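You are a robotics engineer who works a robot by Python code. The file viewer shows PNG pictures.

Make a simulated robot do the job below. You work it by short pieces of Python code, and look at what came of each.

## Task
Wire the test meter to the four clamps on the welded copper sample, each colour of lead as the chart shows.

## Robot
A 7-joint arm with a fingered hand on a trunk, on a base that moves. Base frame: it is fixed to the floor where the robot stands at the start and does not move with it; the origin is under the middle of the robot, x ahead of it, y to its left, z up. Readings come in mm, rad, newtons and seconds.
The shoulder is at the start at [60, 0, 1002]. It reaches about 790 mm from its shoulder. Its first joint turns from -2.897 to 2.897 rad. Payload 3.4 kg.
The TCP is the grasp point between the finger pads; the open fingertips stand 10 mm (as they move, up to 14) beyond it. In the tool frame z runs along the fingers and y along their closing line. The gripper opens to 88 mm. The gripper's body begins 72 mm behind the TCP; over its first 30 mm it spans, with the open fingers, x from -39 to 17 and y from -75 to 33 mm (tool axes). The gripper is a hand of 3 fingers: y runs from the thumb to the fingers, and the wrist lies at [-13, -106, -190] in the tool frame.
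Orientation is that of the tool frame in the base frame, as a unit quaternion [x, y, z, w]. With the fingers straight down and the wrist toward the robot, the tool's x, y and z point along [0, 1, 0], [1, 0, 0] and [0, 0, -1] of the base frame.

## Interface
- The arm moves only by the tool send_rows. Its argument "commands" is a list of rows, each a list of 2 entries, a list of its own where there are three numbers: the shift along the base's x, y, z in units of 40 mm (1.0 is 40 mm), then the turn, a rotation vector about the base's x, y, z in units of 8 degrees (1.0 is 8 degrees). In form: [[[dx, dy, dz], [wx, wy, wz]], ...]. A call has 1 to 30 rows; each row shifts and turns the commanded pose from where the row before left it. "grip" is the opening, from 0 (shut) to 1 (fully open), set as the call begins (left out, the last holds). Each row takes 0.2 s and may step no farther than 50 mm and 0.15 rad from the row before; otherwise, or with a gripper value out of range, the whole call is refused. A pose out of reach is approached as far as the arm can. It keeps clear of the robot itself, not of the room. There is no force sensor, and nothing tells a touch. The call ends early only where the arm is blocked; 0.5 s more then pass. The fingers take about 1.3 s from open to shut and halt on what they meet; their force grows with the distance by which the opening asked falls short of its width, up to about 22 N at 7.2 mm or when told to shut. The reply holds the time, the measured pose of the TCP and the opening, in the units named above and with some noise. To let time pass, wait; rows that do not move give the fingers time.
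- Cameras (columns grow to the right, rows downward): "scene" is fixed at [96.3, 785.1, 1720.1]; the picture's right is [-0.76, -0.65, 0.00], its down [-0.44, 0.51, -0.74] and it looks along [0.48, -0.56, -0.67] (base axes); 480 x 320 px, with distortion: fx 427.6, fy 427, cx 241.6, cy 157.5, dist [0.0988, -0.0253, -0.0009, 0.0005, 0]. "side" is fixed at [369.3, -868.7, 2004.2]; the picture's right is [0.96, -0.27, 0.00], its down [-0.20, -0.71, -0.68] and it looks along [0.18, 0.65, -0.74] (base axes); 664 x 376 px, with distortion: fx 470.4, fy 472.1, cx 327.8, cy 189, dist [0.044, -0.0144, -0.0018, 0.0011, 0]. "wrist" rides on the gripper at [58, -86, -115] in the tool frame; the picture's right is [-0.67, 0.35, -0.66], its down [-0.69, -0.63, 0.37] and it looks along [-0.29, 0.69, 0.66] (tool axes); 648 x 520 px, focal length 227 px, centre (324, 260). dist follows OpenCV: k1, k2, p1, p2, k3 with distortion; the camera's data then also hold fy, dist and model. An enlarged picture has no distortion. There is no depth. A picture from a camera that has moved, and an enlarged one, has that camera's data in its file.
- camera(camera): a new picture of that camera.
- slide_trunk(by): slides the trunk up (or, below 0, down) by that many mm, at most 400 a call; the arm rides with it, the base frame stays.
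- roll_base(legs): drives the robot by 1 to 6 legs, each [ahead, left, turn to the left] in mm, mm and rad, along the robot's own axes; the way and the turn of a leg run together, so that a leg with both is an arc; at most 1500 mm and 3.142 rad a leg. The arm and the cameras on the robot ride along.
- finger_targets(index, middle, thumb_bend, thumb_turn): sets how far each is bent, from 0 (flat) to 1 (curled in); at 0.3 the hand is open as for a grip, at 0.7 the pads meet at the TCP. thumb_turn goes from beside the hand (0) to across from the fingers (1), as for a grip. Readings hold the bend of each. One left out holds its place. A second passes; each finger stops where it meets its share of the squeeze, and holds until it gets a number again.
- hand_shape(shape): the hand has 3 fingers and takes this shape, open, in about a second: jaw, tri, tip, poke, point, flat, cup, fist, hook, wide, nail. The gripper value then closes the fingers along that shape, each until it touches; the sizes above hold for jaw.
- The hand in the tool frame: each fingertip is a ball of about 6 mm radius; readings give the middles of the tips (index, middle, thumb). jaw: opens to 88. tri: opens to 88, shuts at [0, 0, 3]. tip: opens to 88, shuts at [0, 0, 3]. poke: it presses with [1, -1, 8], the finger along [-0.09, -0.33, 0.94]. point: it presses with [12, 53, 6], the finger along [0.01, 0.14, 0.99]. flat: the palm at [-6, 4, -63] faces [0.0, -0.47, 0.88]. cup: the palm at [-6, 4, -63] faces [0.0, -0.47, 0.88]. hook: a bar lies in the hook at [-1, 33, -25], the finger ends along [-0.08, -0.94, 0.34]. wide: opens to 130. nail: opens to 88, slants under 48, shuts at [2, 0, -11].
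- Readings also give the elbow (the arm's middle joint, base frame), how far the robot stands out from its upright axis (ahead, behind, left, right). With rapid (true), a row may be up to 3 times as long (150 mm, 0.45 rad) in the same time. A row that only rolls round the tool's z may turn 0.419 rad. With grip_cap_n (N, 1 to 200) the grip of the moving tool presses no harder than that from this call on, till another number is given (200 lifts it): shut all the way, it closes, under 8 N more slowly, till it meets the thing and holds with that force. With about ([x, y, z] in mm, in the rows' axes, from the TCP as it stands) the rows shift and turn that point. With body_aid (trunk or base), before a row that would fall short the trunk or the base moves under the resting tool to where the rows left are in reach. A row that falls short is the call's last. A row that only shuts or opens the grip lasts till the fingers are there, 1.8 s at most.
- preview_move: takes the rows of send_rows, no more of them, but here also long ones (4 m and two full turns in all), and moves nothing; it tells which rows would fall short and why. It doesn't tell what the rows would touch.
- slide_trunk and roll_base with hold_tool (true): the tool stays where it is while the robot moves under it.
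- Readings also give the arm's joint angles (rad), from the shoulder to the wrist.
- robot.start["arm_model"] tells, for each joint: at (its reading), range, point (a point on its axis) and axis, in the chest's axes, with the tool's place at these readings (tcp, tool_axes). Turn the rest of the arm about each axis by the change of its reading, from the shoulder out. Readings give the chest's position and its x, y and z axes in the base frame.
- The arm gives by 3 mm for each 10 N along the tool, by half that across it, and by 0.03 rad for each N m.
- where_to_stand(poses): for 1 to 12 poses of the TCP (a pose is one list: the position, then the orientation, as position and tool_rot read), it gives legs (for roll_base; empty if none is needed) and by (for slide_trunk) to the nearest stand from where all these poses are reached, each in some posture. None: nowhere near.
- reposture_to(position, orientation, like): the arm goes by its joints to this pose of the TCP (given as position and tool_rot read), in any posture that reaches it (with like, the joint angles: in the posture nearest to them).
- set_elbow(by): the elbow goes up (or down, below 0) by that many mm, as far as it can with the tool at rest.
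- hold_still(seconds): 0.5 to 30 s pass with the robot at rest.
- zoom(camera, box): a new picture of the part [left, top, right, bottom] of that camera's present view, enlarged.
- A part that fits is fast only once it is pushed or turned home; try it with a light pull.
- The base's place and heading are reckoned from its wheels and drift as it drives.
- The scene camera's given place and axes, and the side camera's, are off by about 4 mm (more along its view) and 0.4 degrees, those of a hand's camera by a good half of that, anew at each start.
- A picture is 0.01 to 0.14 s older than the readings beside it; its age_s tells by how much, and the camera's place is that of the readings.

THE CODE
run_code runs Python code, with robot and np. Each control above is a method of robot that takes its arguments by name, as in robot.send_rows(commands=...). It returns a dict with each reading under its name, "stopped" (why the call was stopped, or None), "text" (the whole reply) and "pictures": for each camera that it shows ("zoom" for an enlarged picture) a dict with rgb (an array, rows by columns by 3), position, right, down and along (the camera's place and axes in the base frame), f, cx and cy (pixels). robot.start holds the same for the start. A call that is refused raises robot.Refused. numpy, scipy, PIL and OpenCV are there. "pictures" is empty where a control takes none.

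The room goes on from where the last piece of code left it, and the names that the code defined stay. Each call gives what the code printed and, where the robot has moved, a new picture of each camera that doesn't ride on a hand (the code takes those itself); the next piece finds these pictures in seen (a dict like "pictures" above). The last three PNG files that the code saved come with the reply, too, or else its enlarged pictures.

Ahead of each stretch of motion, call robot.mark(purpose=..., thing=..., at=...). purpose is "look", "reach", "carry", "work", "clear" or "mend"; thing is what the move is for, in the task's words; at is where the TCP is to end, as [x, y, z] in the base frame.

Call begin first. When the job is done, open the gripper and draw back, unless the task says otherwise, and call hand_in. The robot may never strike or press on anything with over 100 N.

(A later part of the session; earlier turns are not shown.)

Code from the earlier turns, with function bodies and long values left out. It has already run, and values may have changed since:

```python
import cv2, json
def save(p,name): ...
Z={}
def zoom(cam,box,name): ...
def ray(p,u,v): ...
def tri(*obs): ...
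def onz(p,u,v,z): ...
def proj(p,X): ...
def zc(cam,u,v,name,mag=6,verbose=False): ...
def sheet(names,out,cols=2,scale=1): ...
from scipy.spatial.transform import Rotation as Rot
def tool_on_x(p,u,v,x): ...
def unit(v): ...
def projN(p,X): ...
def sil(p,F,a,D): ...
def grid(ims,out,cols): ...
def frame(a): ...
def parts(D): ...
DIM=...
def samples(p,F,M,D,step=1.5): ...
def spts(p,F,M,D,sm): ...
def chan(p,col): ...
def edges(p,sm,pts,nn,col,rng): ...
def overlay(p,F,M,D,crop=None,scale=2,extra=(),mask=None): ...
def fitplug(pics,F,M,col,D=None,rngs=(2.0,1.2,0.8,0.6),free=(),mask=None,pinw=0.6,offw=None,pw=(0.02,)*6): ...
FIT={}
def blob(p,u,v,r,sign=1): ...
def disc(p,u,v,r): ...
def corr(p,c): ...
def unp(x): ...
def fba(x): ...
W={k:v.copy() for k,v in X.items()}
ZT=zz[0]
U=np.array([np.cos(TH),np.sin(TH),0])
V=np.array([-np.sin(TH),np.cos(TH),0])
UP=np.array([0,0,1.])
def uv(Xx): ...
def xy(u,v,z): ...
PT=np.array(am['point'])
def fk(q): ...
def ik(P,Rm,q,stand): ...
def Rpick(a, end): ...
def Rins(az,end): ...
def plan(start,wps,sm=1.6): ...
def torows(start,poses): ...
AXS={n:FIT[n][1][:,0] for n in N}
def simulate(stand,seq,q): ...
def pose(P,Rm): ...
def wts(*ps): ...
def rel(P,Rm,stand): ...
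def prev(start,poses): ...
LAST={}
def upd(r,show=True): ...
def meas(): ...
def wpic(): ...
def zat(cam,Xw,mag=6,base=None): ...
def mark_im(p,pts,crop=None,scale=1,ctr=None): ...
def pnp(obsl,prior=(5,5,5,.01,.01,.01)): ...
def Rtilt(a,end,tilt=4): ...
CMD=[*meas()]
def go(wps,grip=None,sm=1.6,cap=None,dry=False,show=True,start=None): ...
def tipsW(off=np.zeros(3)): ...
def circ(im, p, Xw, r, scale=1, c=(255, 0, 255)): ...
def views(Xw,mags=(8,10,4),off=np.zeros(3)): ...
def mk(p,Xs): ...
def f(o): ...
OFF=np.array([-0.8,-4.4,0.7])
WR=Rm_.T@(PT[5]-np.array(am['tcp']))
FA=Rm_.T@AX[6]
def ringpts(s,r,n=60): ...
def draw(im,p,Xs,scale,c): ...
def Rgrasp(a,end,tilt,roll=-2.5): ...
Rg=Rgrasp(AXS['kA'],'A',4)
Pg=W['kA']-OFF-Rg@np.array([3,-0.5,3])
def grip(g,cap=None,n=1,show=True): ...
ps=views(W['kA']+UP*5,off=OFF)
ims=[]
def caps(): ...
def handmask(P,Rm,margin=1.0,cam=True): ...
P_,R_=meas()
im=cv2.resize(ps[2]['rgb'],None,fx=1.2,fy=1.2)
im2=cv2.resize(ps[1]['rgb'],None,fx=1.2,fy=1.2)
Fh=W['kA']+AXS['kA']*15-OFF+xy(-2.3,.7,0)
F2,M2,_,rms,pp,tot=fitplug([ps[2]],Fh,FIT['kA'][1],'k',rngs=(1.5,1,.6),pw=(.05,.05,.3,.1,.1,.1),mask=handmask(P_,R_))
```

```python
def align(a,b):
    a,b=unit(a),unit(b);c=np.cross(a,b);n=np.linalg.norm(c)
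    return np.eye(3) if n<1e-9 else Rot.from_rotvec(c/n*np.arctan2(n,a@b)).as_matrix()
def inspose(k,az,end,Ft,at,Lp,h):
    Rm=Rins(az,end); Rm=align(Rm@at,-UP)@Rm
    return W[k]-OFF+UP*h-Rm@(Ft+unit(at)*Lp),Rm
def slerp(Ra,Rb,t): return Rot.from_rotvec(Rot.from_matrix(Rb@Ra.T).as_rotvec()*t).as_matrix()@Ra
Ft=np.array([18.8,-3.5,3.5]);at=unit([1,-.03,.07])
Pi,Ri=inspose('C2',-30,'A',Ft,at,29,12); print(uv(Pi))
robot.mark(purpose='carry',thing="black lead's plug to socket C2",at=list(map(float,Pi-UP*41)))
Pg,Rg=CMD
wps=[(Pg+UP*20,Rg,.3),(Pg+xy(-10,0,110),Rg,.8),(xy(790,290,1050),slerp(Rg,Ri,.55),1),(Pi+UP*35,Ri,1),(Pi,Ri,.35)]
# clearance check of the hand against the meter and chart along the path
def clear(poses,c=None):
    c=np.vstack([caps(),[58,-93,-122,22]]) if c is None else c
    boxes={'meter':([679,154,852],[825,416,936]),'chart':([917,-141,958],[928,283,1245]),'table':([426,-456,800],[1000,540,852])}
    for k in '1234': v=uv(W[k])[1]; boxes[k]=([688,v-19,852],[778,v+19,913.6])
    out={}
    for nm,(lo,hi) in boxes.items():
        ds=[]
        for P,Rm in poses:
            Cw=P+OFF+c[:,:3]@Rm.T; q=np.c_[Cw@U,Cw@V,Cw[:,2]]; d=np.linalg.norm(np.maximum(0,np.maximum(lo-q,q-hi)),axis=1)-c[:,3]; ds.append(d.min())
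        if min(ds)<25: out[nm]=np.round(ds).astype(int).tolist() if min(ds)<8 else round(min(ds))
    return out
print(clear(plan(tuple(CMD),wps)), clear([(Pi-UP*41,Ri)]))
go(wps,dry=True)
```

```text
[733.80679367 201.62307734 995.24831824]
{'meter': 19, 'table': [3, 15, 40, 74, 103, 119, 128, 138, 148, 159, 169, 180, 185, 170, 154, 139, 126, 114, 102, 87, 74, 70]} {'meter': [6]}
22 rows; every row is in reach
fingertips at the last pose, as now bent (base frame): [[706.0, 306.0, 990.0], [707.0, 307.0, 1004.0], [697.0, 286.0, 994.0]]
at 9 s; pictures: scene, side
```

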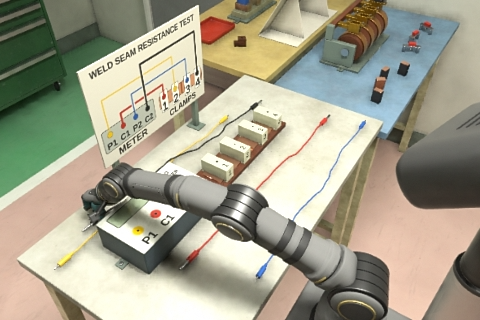

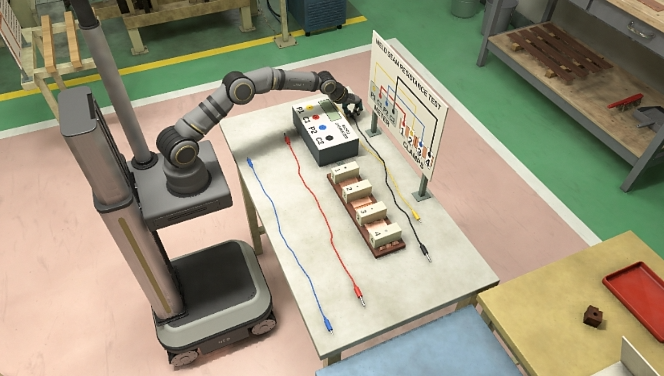

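```python
go(wps)
def inhand_views(Ft,at,Lp,k=None,mags=(10,12,4)):
    P,Rm=meas(); T=P+OFF+Rm@(Ft+at*Lp*.3); wp=wpic()
    return [zat('scene',T,mags[0]),zat('side',T,mags[1]),zat('wrist',T-OFF,mags[2],wp)]
def toworld(p):
    q=dict(p);q['position']=p['position']+OFF;return q
Mt=R_.T@M2; Mt=align(Mt[:,0],at)@Mt
ps=inhand_views(Ft,at,29); ps[2]=toworld(ps[2]); P_,R_=meas(); mk=handmask(P_+OFF,R_)
Fw=P_+OFF+R_@Ft;Mw=R_@Mt
grid([overlay(p,Fw,Mw,DIM['thick'],scale=1.3 if i<2 else 1,extra=[W['C2']],mask=mk) for i,p in enumerate(ps)],'A.png',2)
```

```text
stopped None t 13.6 pos [701.7, 300.3, 996.9] uv [736.3 201.2 996.9] w 7.1 tips [[5.5, 8.6, 4.1], [-9.5, 9.5, 3.0], [-1.7, -12.4, 2.7]] q [-1.042, 0.719, -1.428, 2.391, -0.394, -1.257, -0.618] elbow [ 371.  417. 1194.]
22 rows; meas-cmd [ 2.5 -0.1  1.7] [3. 0. 1.]
at 14 s; pictures: scene, side, A.png
```

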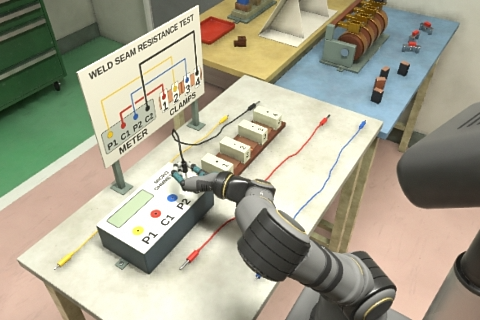

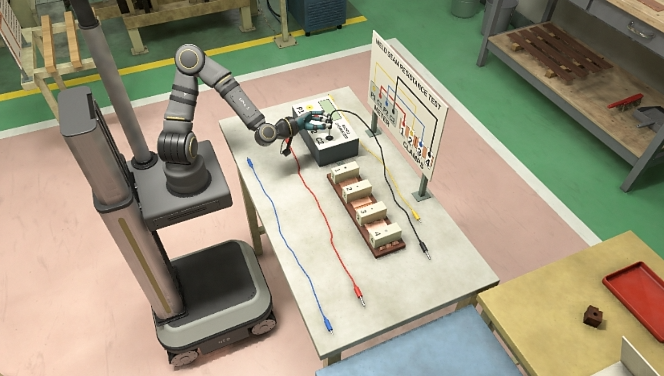

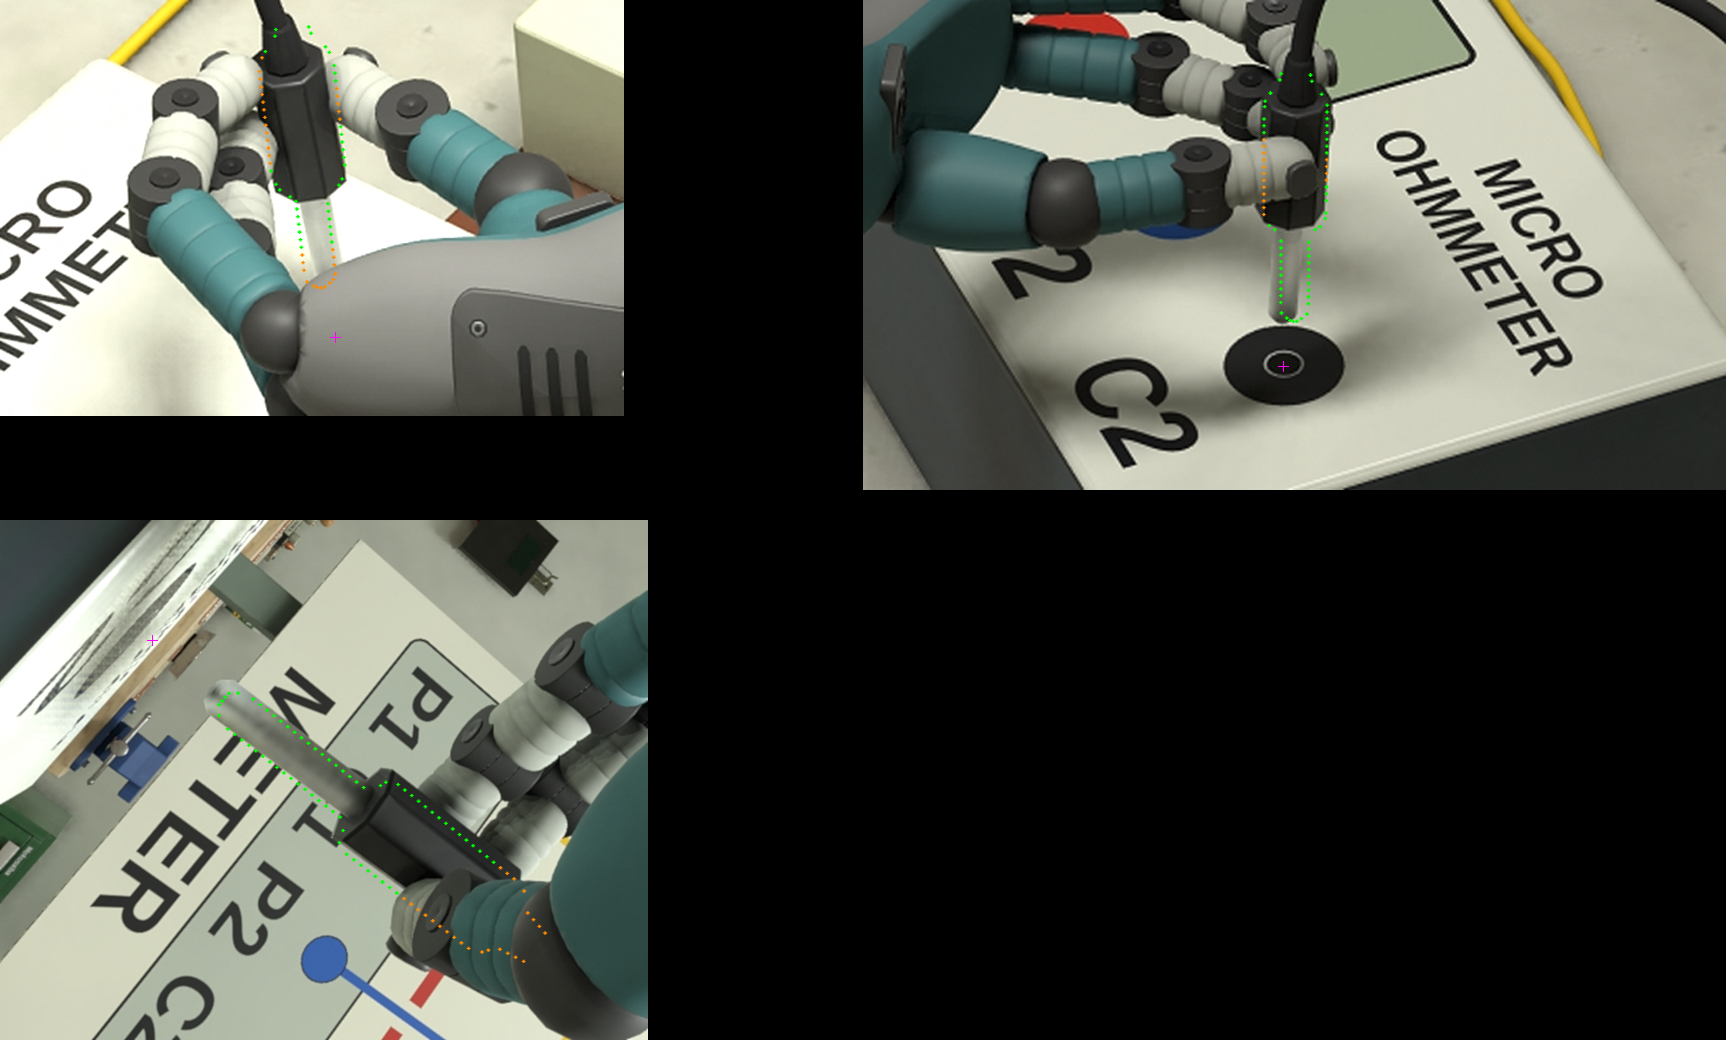

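```python
for cam,k in(('scene','P1'),('side','C2'),('side','2'),('scene','3')):
    for mag in(4,5,6,8,10,12):
        p=zat(cam,W[k]+xy(3,2,0),mag);c=projN(p,W[k])[0];ppm=p['f']/((W[k]-p['position'])@p['along'])
        if k=='P1': q,_=disc(p,*c,17*ppm)
        elif k=='C2': q,_=blob(p,*c,15.5*ppm)
        else: q,_=blob(p,*c,6*ppm)
        print(cam,k,mag,((q-c)/ppm).round(2),round(ppm,2),p['cx'],p['cy'],p['f'])
grid([mark_im(p,[(c,(0,255,0))],crop=60)],'A.png',1)
```

```text
scene P1 4 [-0.   -0.04] 1.74 657.5 -131.7 1716.5
scene P1 5 [-0.03  0.03] 2.18 762.1 -204.1 2142.9
scene P1 6 [0.03 0.15] 2.61 865.8 -275.9 2565.6
scene P1 8 [0.01 0.17] 3.48 1075.2 -421.8 3422.6
scene P1 10 [0.02 0.13] 4.35 1285.3 -567.2 4280.4
scene P1 12 [0.14 0.11] 5.24 1498.9 -716.2 5154.7
side C2 4 [-0.21 -0.37] 1.18 323.8 393.6 1885.0
side C2 5 [-0.22 -0.19] 1.47 321.5 444.8 2353.9
side C2 6 [-0.12 -0.12] 1.77 319.9 496.5 2823.4
side C2 8 [-0.23 -0.06] 2.36 315.3 598.9 3764.5
side C2 10 [-0.15 -0.22] 2.95 311.1 701.8 4707.9
side C2 12 [-0.19 -0.06] 3.54 307.4 806.1 5654.9
side 2 4 [0.05 0.01] 1.27 212.0 202.2 1885.9
side 2 5 [0.   0.07] 1.59 181.7 205.6 2356.8
side 2 6 [-0.   -0.03] 1.91 152.1 208.7 2825.4
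side 2 8 [0.14 0.1 ] 2.55 91.4 216.1 3768.1
side 2 10 [0.15 0.  ] 3.18 31.1 223.0 4707.9
side 2 12 [0.05 0.13] 3.82 -28.9 229.6 5654.9
scene 3 4 [-0.   -0.09] 1.31 201.0 284.5 1713.0
scene 3 5 [ 0.02 -0.03] 1.63 191.1 315.8 2140.2
scene 3 6 [ 0.15 -0.06] 1.96 181.3 347.1 2569.5
scene 3 8 [0.07 0.11] 2.61 161.8 409.3 3422.6
scene 3 10 [0.05 0.06] 3.26 141.9 472.2 4280.4
scene 3 12 [0.21 0.05] 3.91 122.5 533.3 5123.5
at 14 s; pictures: A.png
```

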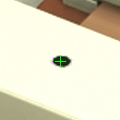

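```python
def fit_inhand(ps,Fw,Mw,col,k,rngs=(2.5,1.5,1,.6,.5),woff=.1,show=True,pinw=.6,use=(0,1,2)):
    P,Rm=meas(); mk=handmask(P+OFF,Rm); pp=[dict(p) for p in ps]
    for p in pp[:2]:
        ppm=p['f']/((Fw-p['position'])@p['along']);p['cx']+=.08*ppm;p['cy']+=.08*ppm
    F,M,D,rms,pq,tot=fitplug([pp[i] for i in use],Fw,Mw,col,rngs=rngs,mask=mk,offw=[[30,30,woff][i] for i in use],pw=(.02,)*3+(.05,.02,.02),pinw=pinw)
    a=M[:,0];T=F+a*D['Lp']
    print('tip-hole uv',uv(T-W[k]).round(2),'lean deg u,v',np.degrees(uv(a)[:2]).round(1),'rms %.2f'%rms,'wrist off',tot[-1].round(1),'in tool',(Rm.T@(F-OFF-P)).round(1),(Rm.T@a).round(3))
    if show:
        ims=[]
        for i,p in zip(use,pq):
            ppm=p['f']/((F-p['position'])@p['along']); ims.append(overlay(p,F,M,D,scale=8.5/ppm if i<2 else 7/ppm,crop=290,extra=[W[k]],mask=mk))
        grid(ims,'A.png',3)
    return F,M,T
ps[2]['cx']-=10;ps[2]['cy']-=10
F,M,T=fit_inhand(ps,Fw+xy(-1,0,0),align(Mw[:,0],Mw[:,0]+xy(-.03,0,0))@Mw,'k','C2')
```

```text
tip-hole uv [-0.44 -0.52 14.27] lean deg u,v [-4.1 -1.9] rms 0.09 wrist off [-0. -0.] in tool [18.3 -3.2  2.4] [ 0.995 -0.096  0.026]
at 14 s; pictures: A.png
```

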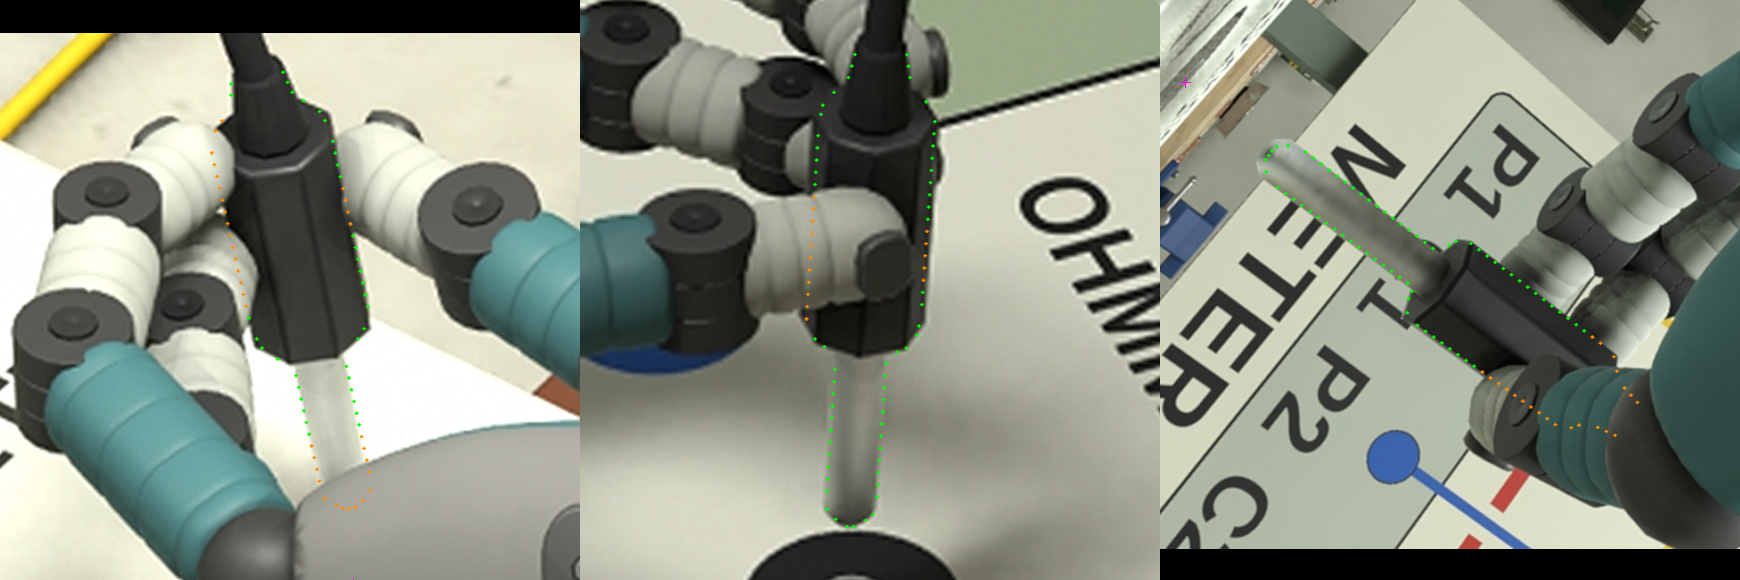

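```python
def correct(F,M,T,k,h,sp=.2,rot=True,dxy=np.zeros(3)):
    """move so that the pin stands upright with its tip h above the hole; returns predicted pose of the plug"""
    P,Rm=meas(); dR=align(M[:,0],-UP) if rot else np.eye(3); tgt=W[k]+UP*h+dxy
    dP=(tgt+dR@(P+OFF-T))-(P+OFF)
    go([(CMD[0]+dP,dR@CMD[1],sp)],sm=1)
    P2,R2=meas(); dR2=R2@Rm.T
    return P2+OFF+dR2@(F-P-OFF),dR2@M
def look(Fw,Mw,col,k,**kw):
    P,Rm=meas(); Lp=DIM['thick' if col in 'rk' else 'thin']['Lp']
    ps=inhand_views(Rm.T@(Fw-OFF-P),Rm.T@Mw[:,0],Lp); ps[2]=toworld(ps[2]); Z['ps']=ps
    return fit_inhand(ps,Fw,Mw,col,k,**kw)
Fw,Mw=correct(F,M,T,'C2',3)
F,M,T=look(Fw,Mw,'k','C2',use=(0,1))
```

```text
stopped None t 14.8 pos [697.1, 300.0, 984.6] uv [731.7 201.6 984.6] w 7.3 tips [[5.5, 8.6, 4.1], [-9.5, 9.5, 3.0], [-0.9, -12.3, 1.9]] q [-0.949, 0.752, -1.307, 2.409, -0.272, -1.379, -0.656] elbow [ 390.  412. 1188.]
4 rows; meas-cmd [0.6 1.1 0.5] [3. 3. 2.]
tip-hole uv [0.06 1.11 2.18] lean deg u,v [1.4 1.9] rms 0.08 wrist off [ 0. -0.] in tool [17.9 -3.8  3.9] [ 0.998 -0.054  0.034]
at 15 s; pictures: scene, side, A.png
```

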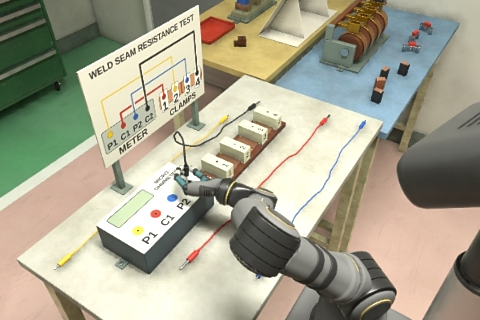

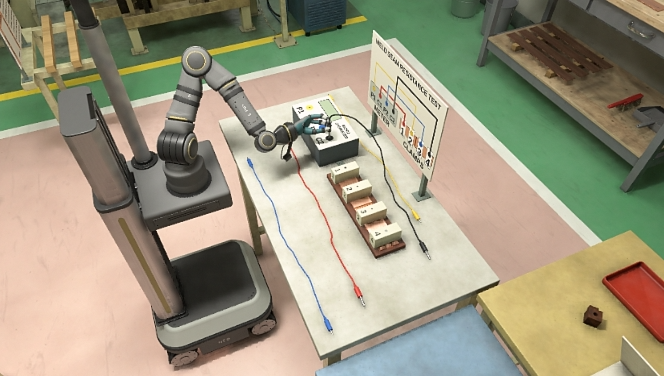

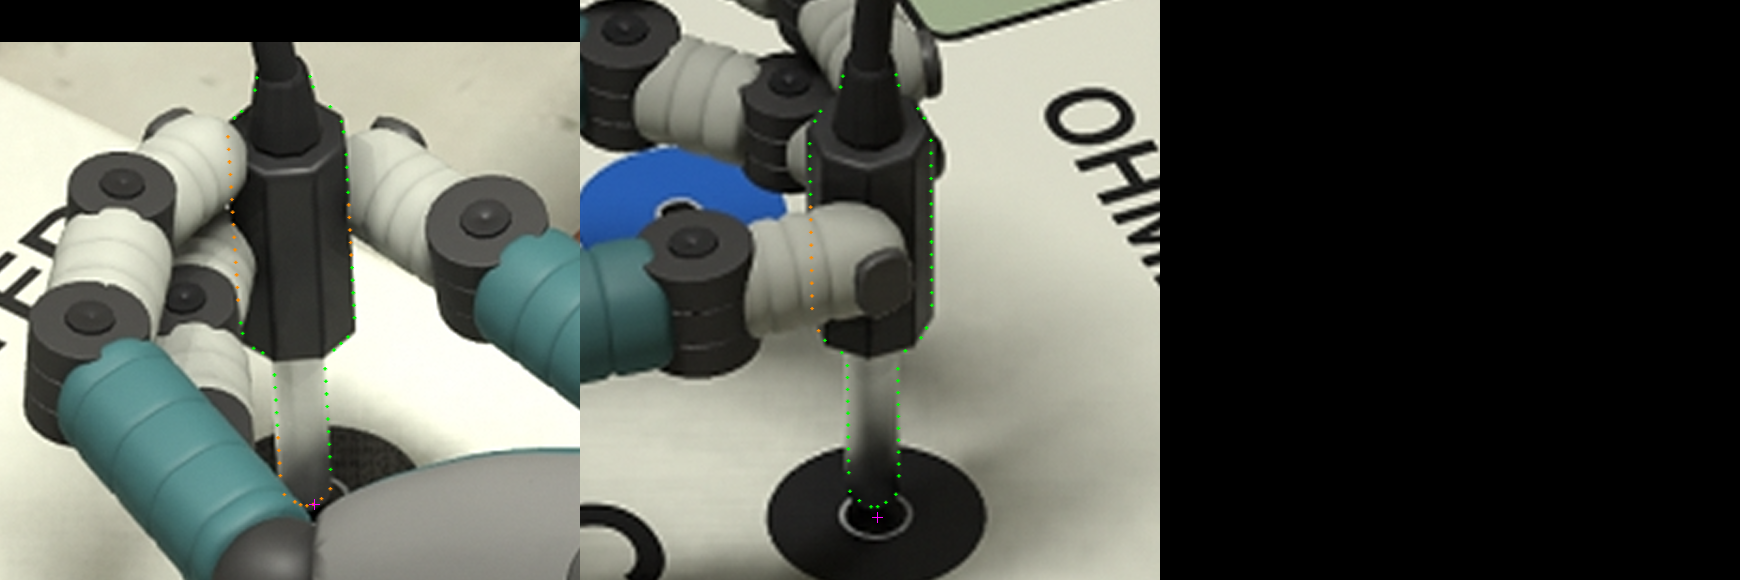

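```python
robot.mark(purpose='work',thing="press black plug into C2",at=list(map(float,CMD[0]-UP*31)))
def enter(F,M,T,k,depth,frac=.7,sp=.06):
    P,Rm=meas(); dR=slerp(np.eye(3),align(M[:,0],-UP),frac); h0=(T-W[k])[2]
    def ps_(h): return CMD[0]+(W[k]+UP*h+dR@(P+OFF-T))-(P+OFF)
    Rn=dR@CMD[1]
    go([(ps_(min(h0,1.5)),Rn,.12),(ps_(-depth),Rn,sp)],sm=.5)
    P2,R2=meas(); dR2=R2@Rm.T
    return P2+OFF+dR2@(F-P-OFF),dR2@M
def holemask(k,base):
    return lambda p,Xs: base(p,Xs)*(Xs[:,2]>W[k][2]+1.5)
_hm=handmask
def fit_inhand(ps,Fw,Mw,col,k,rngs=(2.5,1.5,1,.6,.5),woff=.1,show=True,pinw=.6,use=(0,1,2)):
    P,Rm=meas(); mk=holemask(k,handmask(P+OFF,Rm)); pp=[dict(p) for p in ps]
    for p in pp[:2]:
        ppm=p['f']/((Fw-p['position'])@p['along']);p['cx']+=.08*ppm;p['cy']+=.08*ppm
    F,M,D,rms,pq,tot=fitplug([pp[i] for i in use],Fw,Mw,col,rngs=rngs,mask=mk,offw=[[30,30,woff][i] for i in use],pw=(.02,)*3+(.05,.02,.02),pinw=pinw)
    a=M[:,0];T=F+a*D['Lp']
    print('tip-hole uv',uv(T-W[k]).round(2),'face',uv(F-W[k]).round(2),'lean deg u,v',np.degrees(uv(a)[:2]).round(1),'rms %.2f'%rms,'off',tot[-1].round(1),'in tool',(Rm.T@(F-OFF-P)).round(1),(Rm.T@a).round(3))
    if show:
        ims=[]
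        for i,p in zip(use,pq):
            ppm=p['f']/((F-p['position'])@p['along']); ims.append(overlay(p,F,M,D,scale=7.5/ppm if i<2 else 6/ppm,crop=250,extra=[W[k]],mask=mk))
        grid(ims,'A.png',len(ims))
    return F,M,T
Fw,Mw=enter(F,M,T,'C2',5)
F,M,T=look(Fw,Mw,'k','C2',use=(0,1))
```

```text
stopped None t 16.7 pos [697.0, 298.5, 977.1] uv [731.4 200.1 977.1] w 7.3 tips [[5.5, 8.6, 4.1], [-9.5, 9.5, 3.0], [0.2, -12.4, 2.0]] q [-0.935, 0.777, -1.288, 2.405, -0.265, -1.381, -0.674] elbow [ 395.  415. 1182.]
5 rows; meas-cmd [-0.2 -0.5  0.2] [-2. -1.  2.]
tip-hole uv [ 0.24 -0.13 -5.78] face [-0.19 -0.4  23.22] lean deg u,v [0.9 0.5] rms 0.08 off [ 0. -0.] in tool [18.5 -2.   4.1] [ 0.998 -0.048  0.035]
at 17 s; pictures: scene, side, A.png
```

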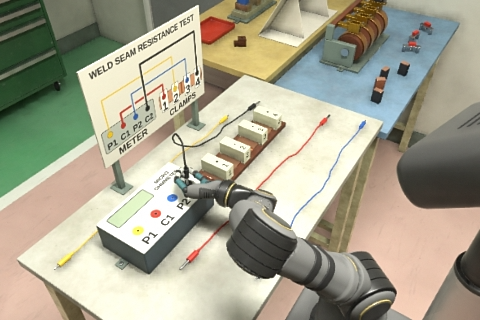

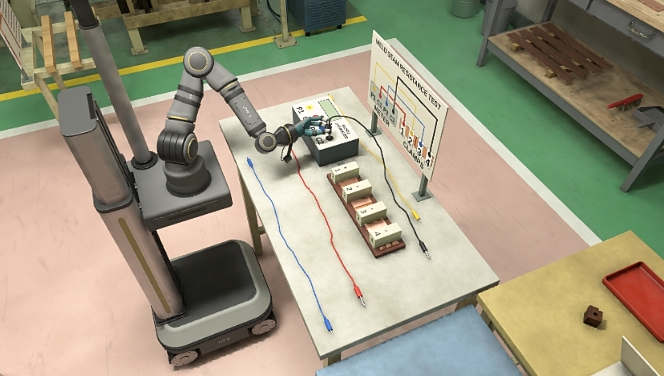

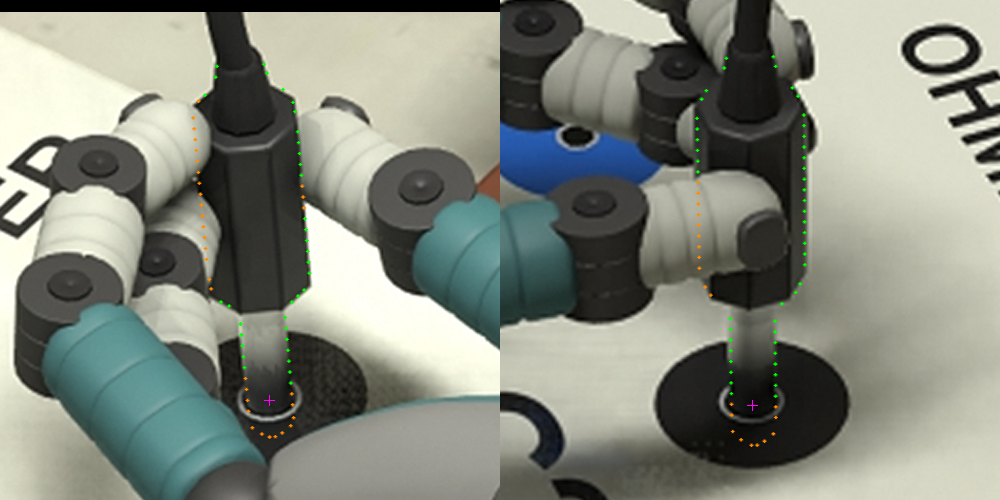

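```python
def push(F,M,d,sp=.09,lat=np.zeros(3)):
    P,Rm=meas(); go([(CMD[0]-UP*d+lat,CMD[1],sp)],sm=.7); P2,R2=meas(); dR2=R2@Rm.T
    return P2+OFF+dR2@(F-P-OFF),dR2@M
Fw,Mw=push(F,M,24.5)
Fw[2]=max(Fw[2],W['C2'][2]+1)
F,M,T=look(Fw,Mw,'k','C2',use=(0,1))
```

```text
stopped None t 18.6 pos [697.4, 298.2, 955.3] uv [731.7 199.7 955.3] w 7.3 tips [[5.5, 8.6, 4.1], [-9.5, 9.5, 3.0], [-2.6, -11.7, 2.7]] q [-0.862, 0.838, -1.183, 2.393, -0.192, -1.442, -0.696] elbow [ 411.  414. 1166.]
7 rows; meas-cmd [ 0.2 -0.8  2.9] [-0. -9.  4.]
tip-hole uv [ 1.000e-02 -1.600e-01 -2.613e+01] face [-0.1   0.    2.87] lean deg u,v [ 0.2 -0.3] rms 0.07 off [ 0. -0.] in tool [17.2 -1.5  3.3] [ 0.997 -0.071  0.027]
at 19 s; pictures: scene, side, A.png
```

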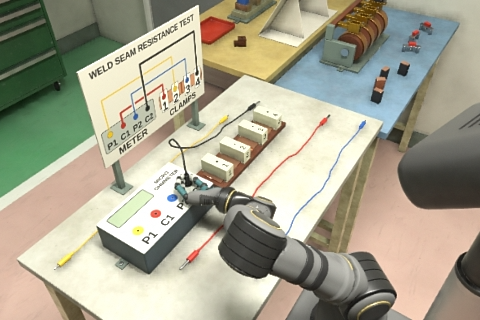

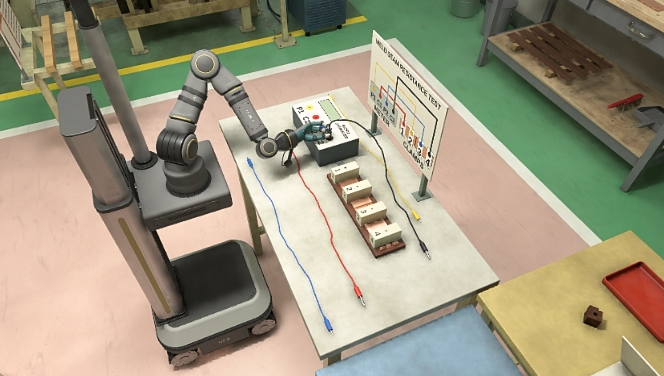

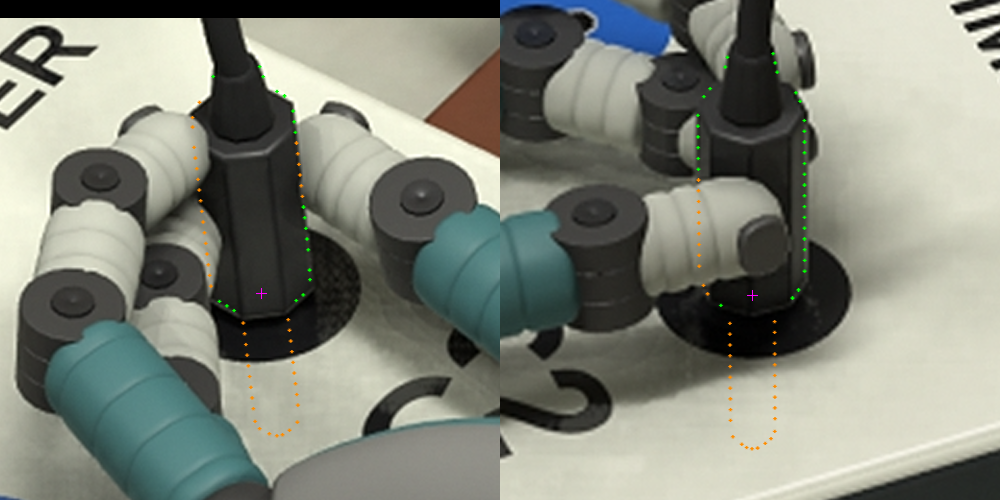

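```python
def bright(p,Xw,scale,crop,g=.45):
    q=dict(p);q['rgb']=(255*(p['rgb']/255.)**g).astype(np.uint8);return mark_im(q,[],crop=crop,scale=scale,ctr=projN(p,Xw)[0])
ps=Z['ps'];pw0=Z['ps'][2]
grid([bright(ps[0],W['C2']+UP*10,3,250),bright(ps[1],W['C2']+UP*10,3.6,250),cv2.resize(wpic()['rgb'],None,fx=.96,fy=.96)],'A.png',3)
```

```text
at 19 s; pictures: A.png
```

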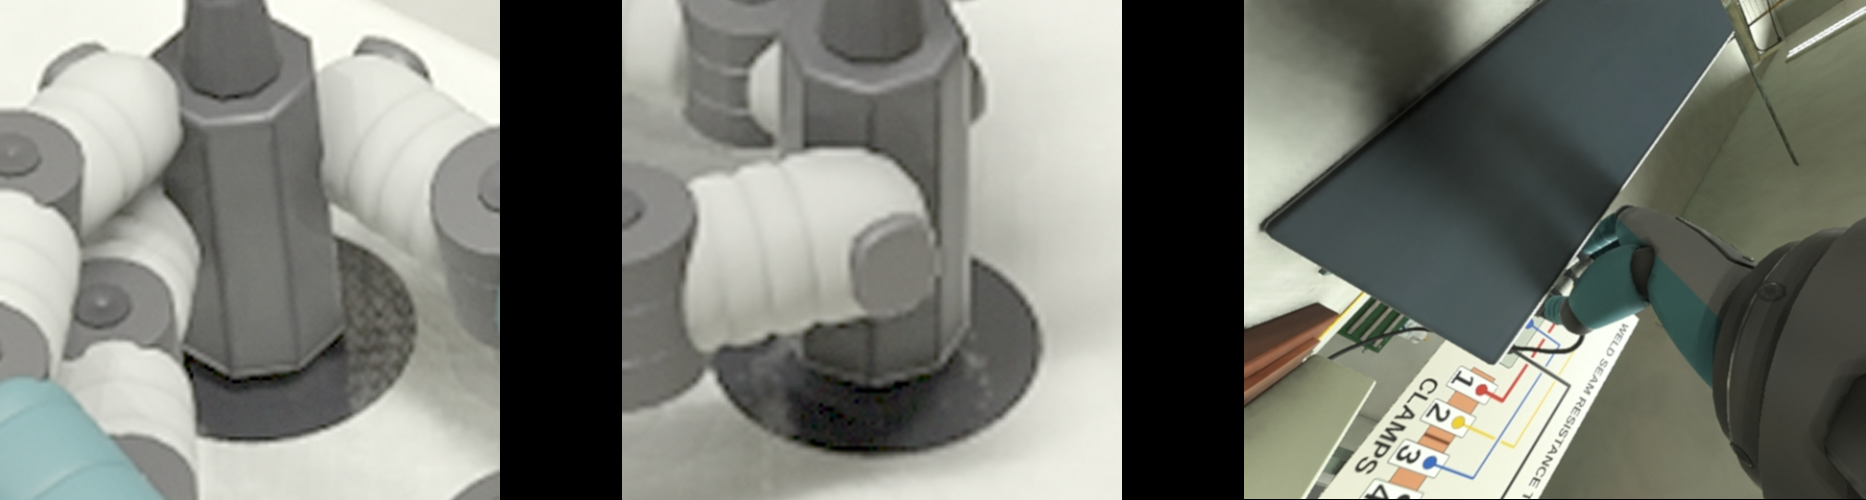

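```python
Fw,Mw=push(F,M,2.5,sp=.04)
F,M,T=look(Fw,Mw,'k','C2',use=(0,1),rngs=(1.5,1,.6,.5))
```

```text
stopped None t 19.5 pos [697.7, 299.2, 952.8] uv [732.1 200.7 952.8] w 7.3 tips [[5.5, 8.6, 4.1], [-9.5, 9.5, 3.0], [-0.3, -12.1, 2.0]] q [-0.857, 0.843, -1.175, 2.391, -0.187, -1.445, -0.698] elbow [ 409.  413. 1168.]
3 rows; meas-cmd [0.5 0.2 2.9] [-1. -8.  3.]
tip-hole uv [ -0.38  -1.18 -28.53] face [-0.3  -0.55  0.46] lean deg u,v [-0.2 -1.3] rms 0.05 off [ 0. -0.] in tool [16.9 -3.1  3.5] [ 0.996 -0.087  0.028]
at 19 s; pictures: scene, side, A.png
```

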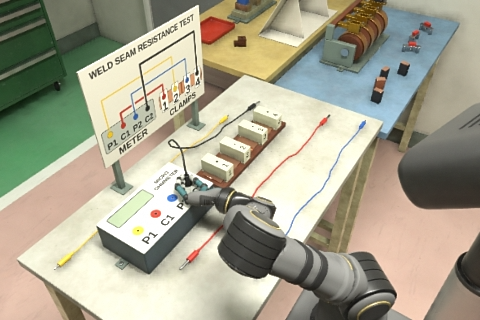

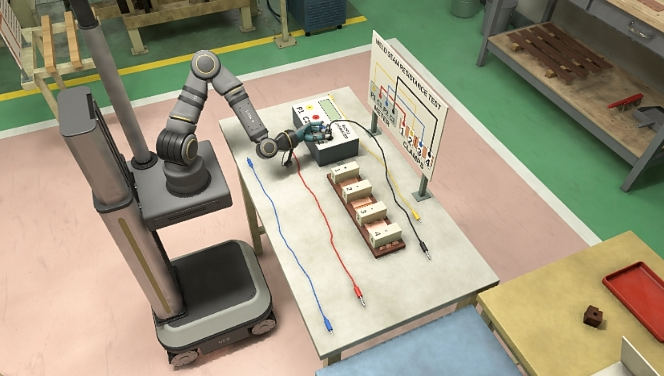

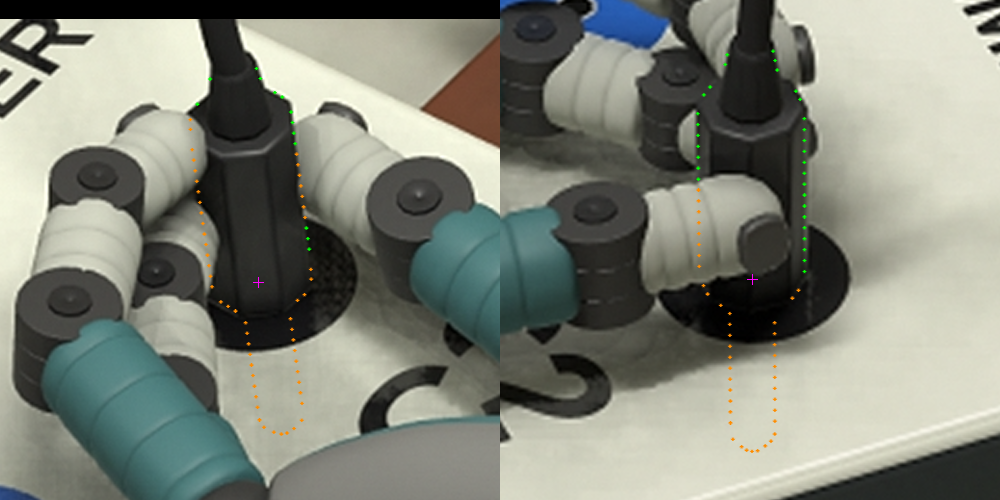

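```python
Fw,Mw=push(F,M,2.0,sp=.04)
pa=views(W['C2']+UP*15,mags=(12,14,2))[:2]; za=LAST['position'][2]; lag=za-CMD[0][2]
robot.mark(purpose='work',thing="light pull on black plug in C2",at=list(map(float,CMD[0]+UP*(lag+1))))
go([(CMD[0]+UP*(lag+1.0),CMD[1],.08)],sm=.7)
pb=views(W['C2']+UP*15,mags=(12,14,2))[:2]
grid([bright(p,W['C2']+UP*15,2,200,.6) for p in (pa[0],pb[0],pa[1],pb[1])],'A.png',4)
```

```text
stopped None t 20.1 pos [699.1, 298.6, 953.0] uv [733.4 199.9 953. ] w 7.3 tips [[5.5, 8.6, 4.1], [-9.5, 9.5, 3.0], [-0.3, -12.1, 2.0]] q [-0.848, 0.848, -1.168, 2.388, -0.183, -1.45, -0.698] elbow [ 414.  410. 1164.]
2 rows; meas-cmd [ 1.9 -0.4  5.1] [ -2. -11.   3.]
stopped None t 21.1 pos [697.8, 298.6, 953.8] uv [732.2 200.1 953.8] w 7.5 tips [[5.5, 8.6, 4.1], [-9.5, 9.5, 3.0], [0.2, -12.5, 2.4]] q [-0.874, 0.843, -1.197, 2.395, -0.197, -1.433, -0.684] elbow [ 410.  414. 1164.]
3 rows; meas-cmd [ 0.6 -0.4 -0.2] [-3. -1.  4.]
at 21 s; pictures: scene, side, A.png
```

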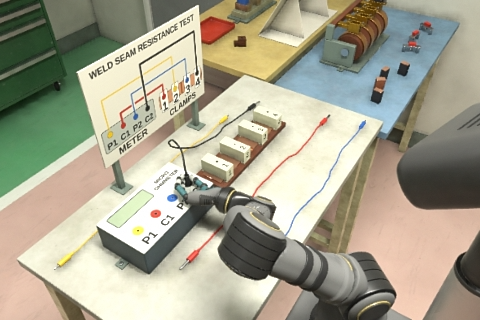

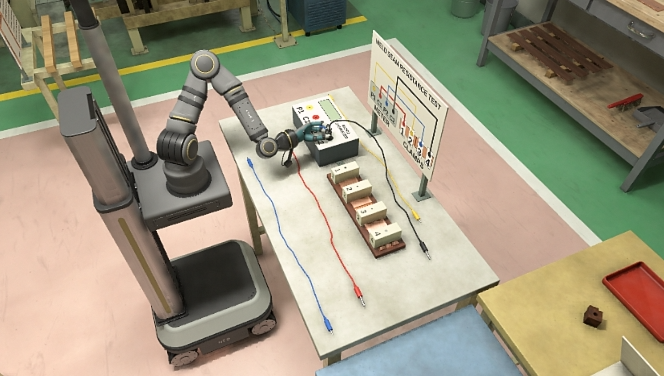

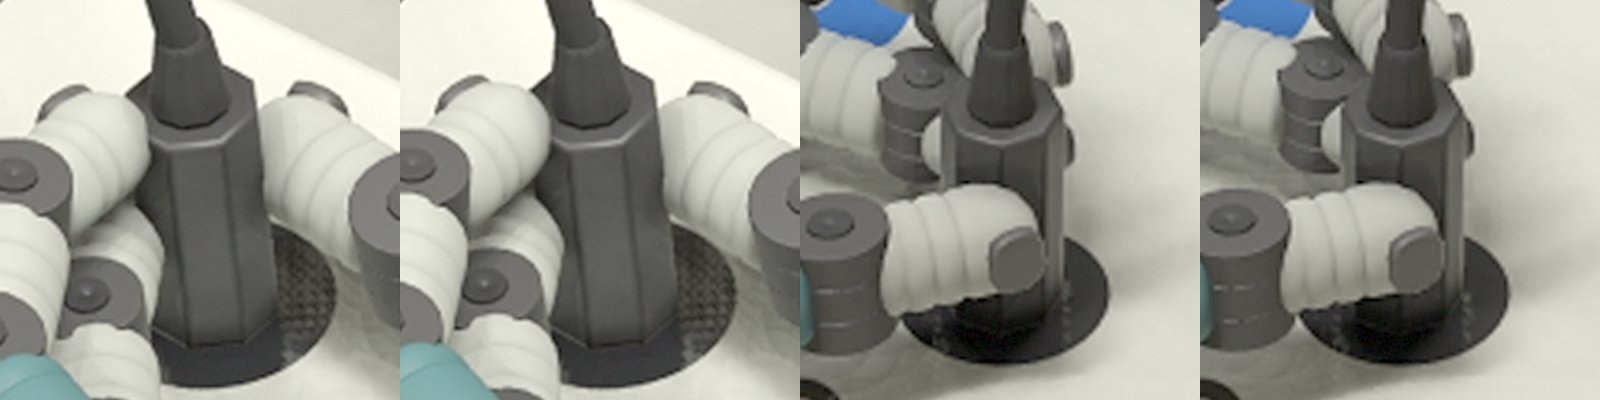

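```python
go([(CMD[0]+UP*1.0,CMD[1],.08)],sm=.3)
pc=views(W['C2']+UP*15,mags=(12,14,2))[:2]
def ontable(n,Cg=None,ag=None,cams=('scene','side'),rngs=(3,2,1,.6),mask=None):
    D=DIM['thick' if n[0] in 'rk' else 'thin']; Cg=W[n] if Cg is None else Cg; ag=AXS[n] if ag is None else ag
    ag=unit(ag*[1,1,0]); pp=[zat(c,Cg,8 if c=='scene' else 10) for c in cams]; Cg=np.array([Cg[0],Cg[1],ZT+D['R']])
    F,M,_,rms,pq,_=fitplug(pp,Cg+ag*15,np.array(frame(ag)).T,n[0],rngs=rngs,pw=(.02,.02,1,.1,.02,.3),pinw=.4,mask=mask)
    Cn=F-M[:,0]*15; print(n,'centre',uv(Cn).round(1),'moved',uv(Cn-W[n]).round(1),'axis',uv(M[:,0]).round(3),'e1',uv(M[:,1]).round(2),'rms %.2f'%rms)
    return Cn,M,[overlay(p,F,M,D,scale=1.6,crop=200) for p in pq]
Cn,Mn,ims=ontable('yA',cams=('scene',))
grid([bright(p,W['C2']+UP*15,2,200,.6) for p in pc]+ims,'A.png',4)
```

```text
stopped None t 21.6 pos [697.8, 298.6, 954.2] uv [732.2 200.1 954.2] w 7.5 tips [[5.5, 8.6, 4.1], [-9.5, 9.5, 3.0], [1.2, -12.1, 1.5]] q [-0.876, 0.843, -1.201, 2.396, -0.199, -1.431, -0.682] elbow [ 405.  418. 1165.]
1 rows; meas-cmd [ 0.6 -0.4 -0.8] [-3. -1.  4.]
yA centre [868.5 489.6 857.7] moved [-0.9  0.7  0.1] axis [-0.001  1.    -0.007] e1 [-0.05  0.01  1.  ] rms 0.05
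at 22 s; pictures: scene, side, A.png
```

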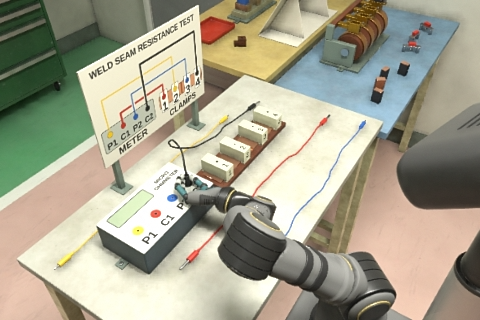

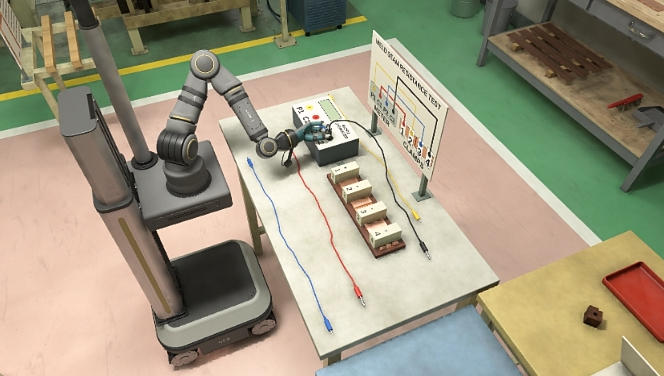

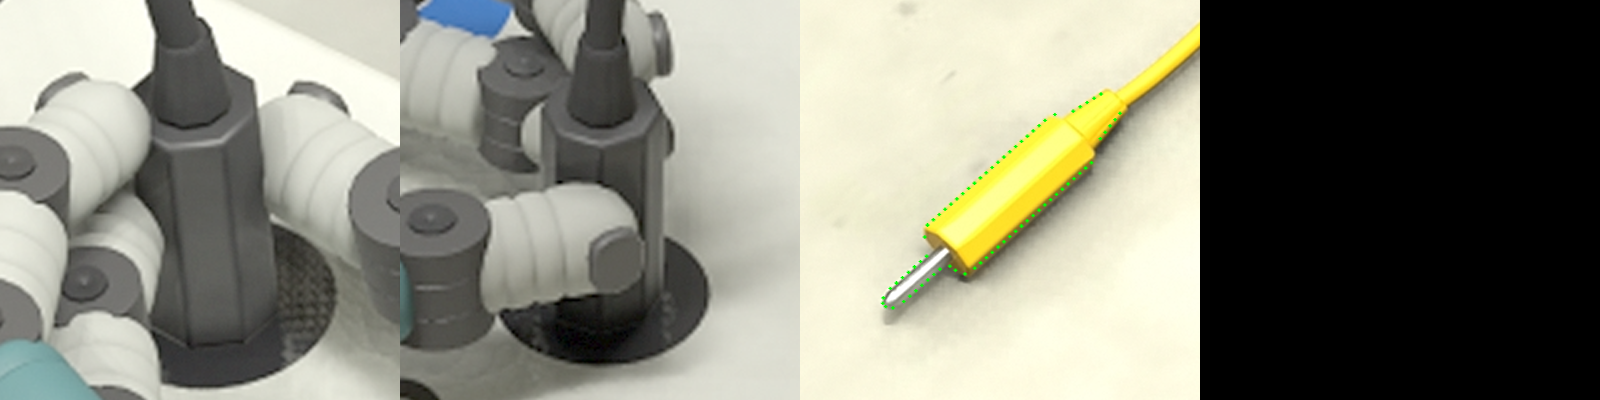

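```python
def release(k,what,back=40,rise=8,w=24):
    Pr=CMD[0]-unit(CMD[1][:,2]*[1,1,0])*back+UP*rise
    robot.mark(purpose='clear',thing=what,at=list(map(float,Pr)))
    grip(w/88,show=False); print('width',LAST['width'])
    return Pr
def grasppose(n,Cn,a,end,tilt,xc,z):
    Rg=Rgrasp(a,end,tilt); Pg=Cn-OFF-Rg@np.array([xc,-1.0,3]); Pg[2]=z; return Pg,Rg
W['yA']=(W['yA']+Cn)/2; AXS['yA']=unit(Mn[:,0]*[1,1,0])
Pg,Rg=grasppose('yA',W['yA'],AXS['yA'],'A',4,3,860.0)
Pr=release('C2','black plug in C2')
Rc=CMD[1]
wps=[(Pr,Rc,.5),(xy(690,270,1020),slerp(Rc,Rg,.25),1),(xy(790,450,1020),slerp(Rc,Rg,.8),1),(Pg+xy(-5,0,80),Rg,.9),(Pg+UP*20,Rg,.6)]
print(clear(plan(tuple(CMD),wps)))
robot.mark(purpose='reach',thing="yellow lead's plug for the meter",at=list(map(float,Pg)))
go(wps)
def hoverlook(n,mags=(8,10,4)):
    """wrist fit of a lying plug: returns its centre and axis in the robot's frame"""
    D=DIM['thick' if n[0] in 'rk' else 'thin'];P,Rm=meas();ps=views(W[n]+UP*5,mags=mags,off=OFF);mk=handmask(P,Rm)
    M=np.array(frame(AXS[n]*[1,1,0])).T;F=W[n]-OFF+M[:,0]*15
    F2,M2,_,rms,pq,_=fitplug([ps[2]],F,M,n[0],rngs=(4,3,2,1,.6),pw=(.02,.02,1,.3,.02,.5),mask=mk,pinw=.4)
    Cn=F2-M2[:,0]*15;print(n,'wrist sees shift',uv(Cn-(W[n]-OFF)).round(1),'axis',uv(M2[:,0]).round(3),'rms %.2f'%rms)
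    ims=[overlay(pq[0],F2,M2,D,scale=1,mask=mk)]
    for t in tipsW(): circ(ims[0],ps[2],t,6,1)
    for p in ps[:2]:
        im=overlay(p,F+OFF,M,D,scale=1)
        for t in tipsW(OFF): circ(im,p,t,6,1)
        ims.append(im)
    grid(ims,'A.png',3); return Cn,unit(M2[:,0]*[1,1,0])
Cr,ar=hoverlook('yA')
```

```text
width 25.7
{'meter': [7, 11, 21, 38, 54, 68, 72, 72, 71, 71, 71, 71, 72, 69, 58, 56, 61, 62, 51, 46], 'table': 19}
20 rows; would fall short: row 4, 5 (row 4: joint 4 at its end (1 is at the shoulder); short by 15.0 mm and 0.087 rad; another posture of the arm reaches the last pose; with body_aid the robot looks for a place from which the rows are in reach)
fingertips at the last pose, as now bent (base frame): [[814.0, 612.0, 878.0], [816.0, 597.0, 877.0], [778.0, 602.0, 877.0]]
yA wrist sees shift [-0.2 -1.1 -0. ] axis [0.008 1.    0.001] rms 0.01
at 23 s; pictures: scene, side, A.png
```

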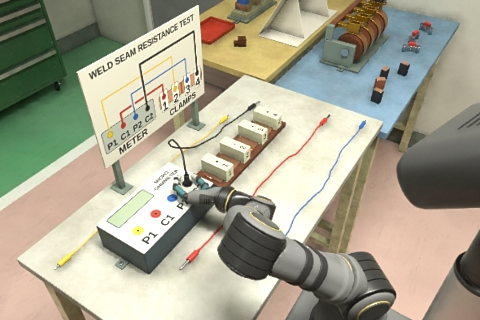

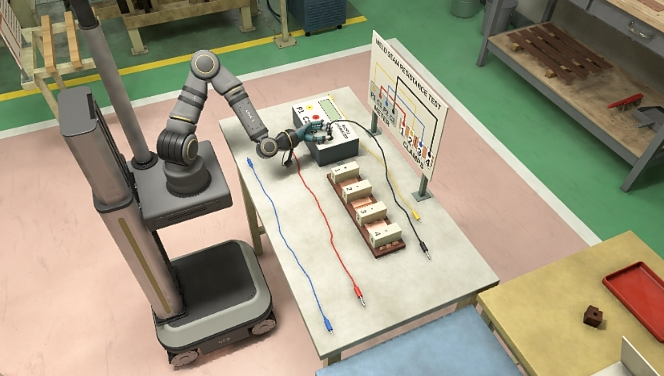

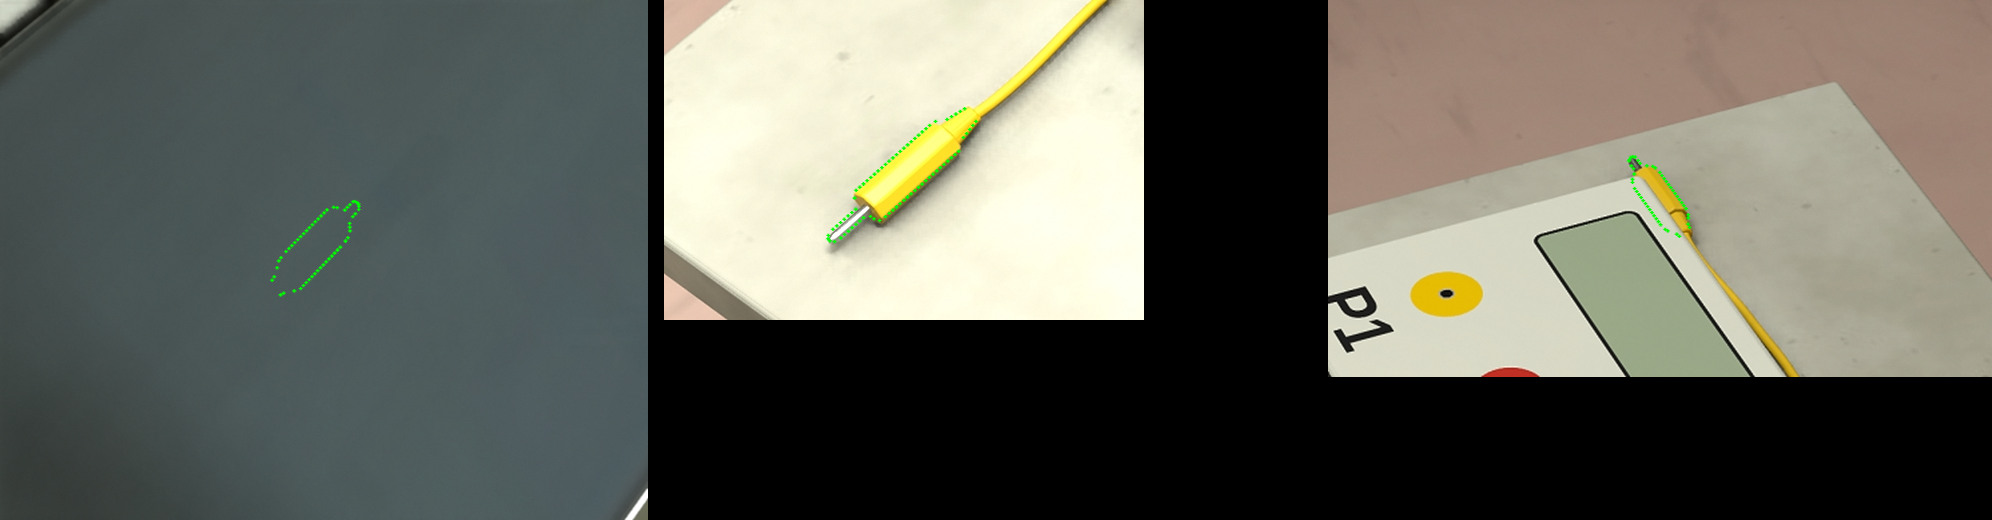

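```python
def shoulder(): return np.array(LAST['chest position'])+np.array(LAST['chest axes']).T@PT[1]
def reachd(poses): return np.array([np.linalg.norm(P+Rm@WR-shoulder()) for P,Rm in poses]).round(0)
Pr=CMD[0]-unit(CMD[1][:,2]*[1,1,0])*24+UP*8
wps=[(Pr,Rc,.4),(xy(712,255,1020),slerp(Rc,Rg,.22),1),(xy(800,440,1020),slerp(Rc,Rg,.8),1),(Pg+xy(-5,0,80),Rg,.9),(Pg+UP*20,Rg,.6)]
ps_=plan(tuple(CMD),wps);print(reachd(ps_),clear(ps_))
if go(wps): Cr,ar=hoverlook('yA')
```

```text
[270. 257. 246. 246. 254. 271. 293. 319. 346. 374. 402. 429. 456. 481.
 504. 527. 541. 541. 539. 539.] {'meter': [7, 14, 29, 48, 65, 73, 72, 72, 71, 71, 71, 71, 72, 65, 53, 54, 61, 62, 51, 46], 'table': 19}
stopped None t 28.1 pos [797.8, 605.4, 880.0] uv [873.3 490.3 880. ] w 25.5 tips [[5.4, 18.1, 3.8], [-9.2, 17.7, 3.3], [-0.2, -19.4, 2.4]] q [-0.661, 1.033, -0.674, 0.942, 0.557, 0.635, 0.155] elbow [ 453.  407. 1115.]
20 rows; meas-cmd [2.  0.2 0. ] [ 1. -1.  2.]
yA wrist sees shift [-2.9  0.8 -0.2] axis [-0.023  1.     0.007] rms 0.08
at 28 s; pictures: scene, side, A.png
```

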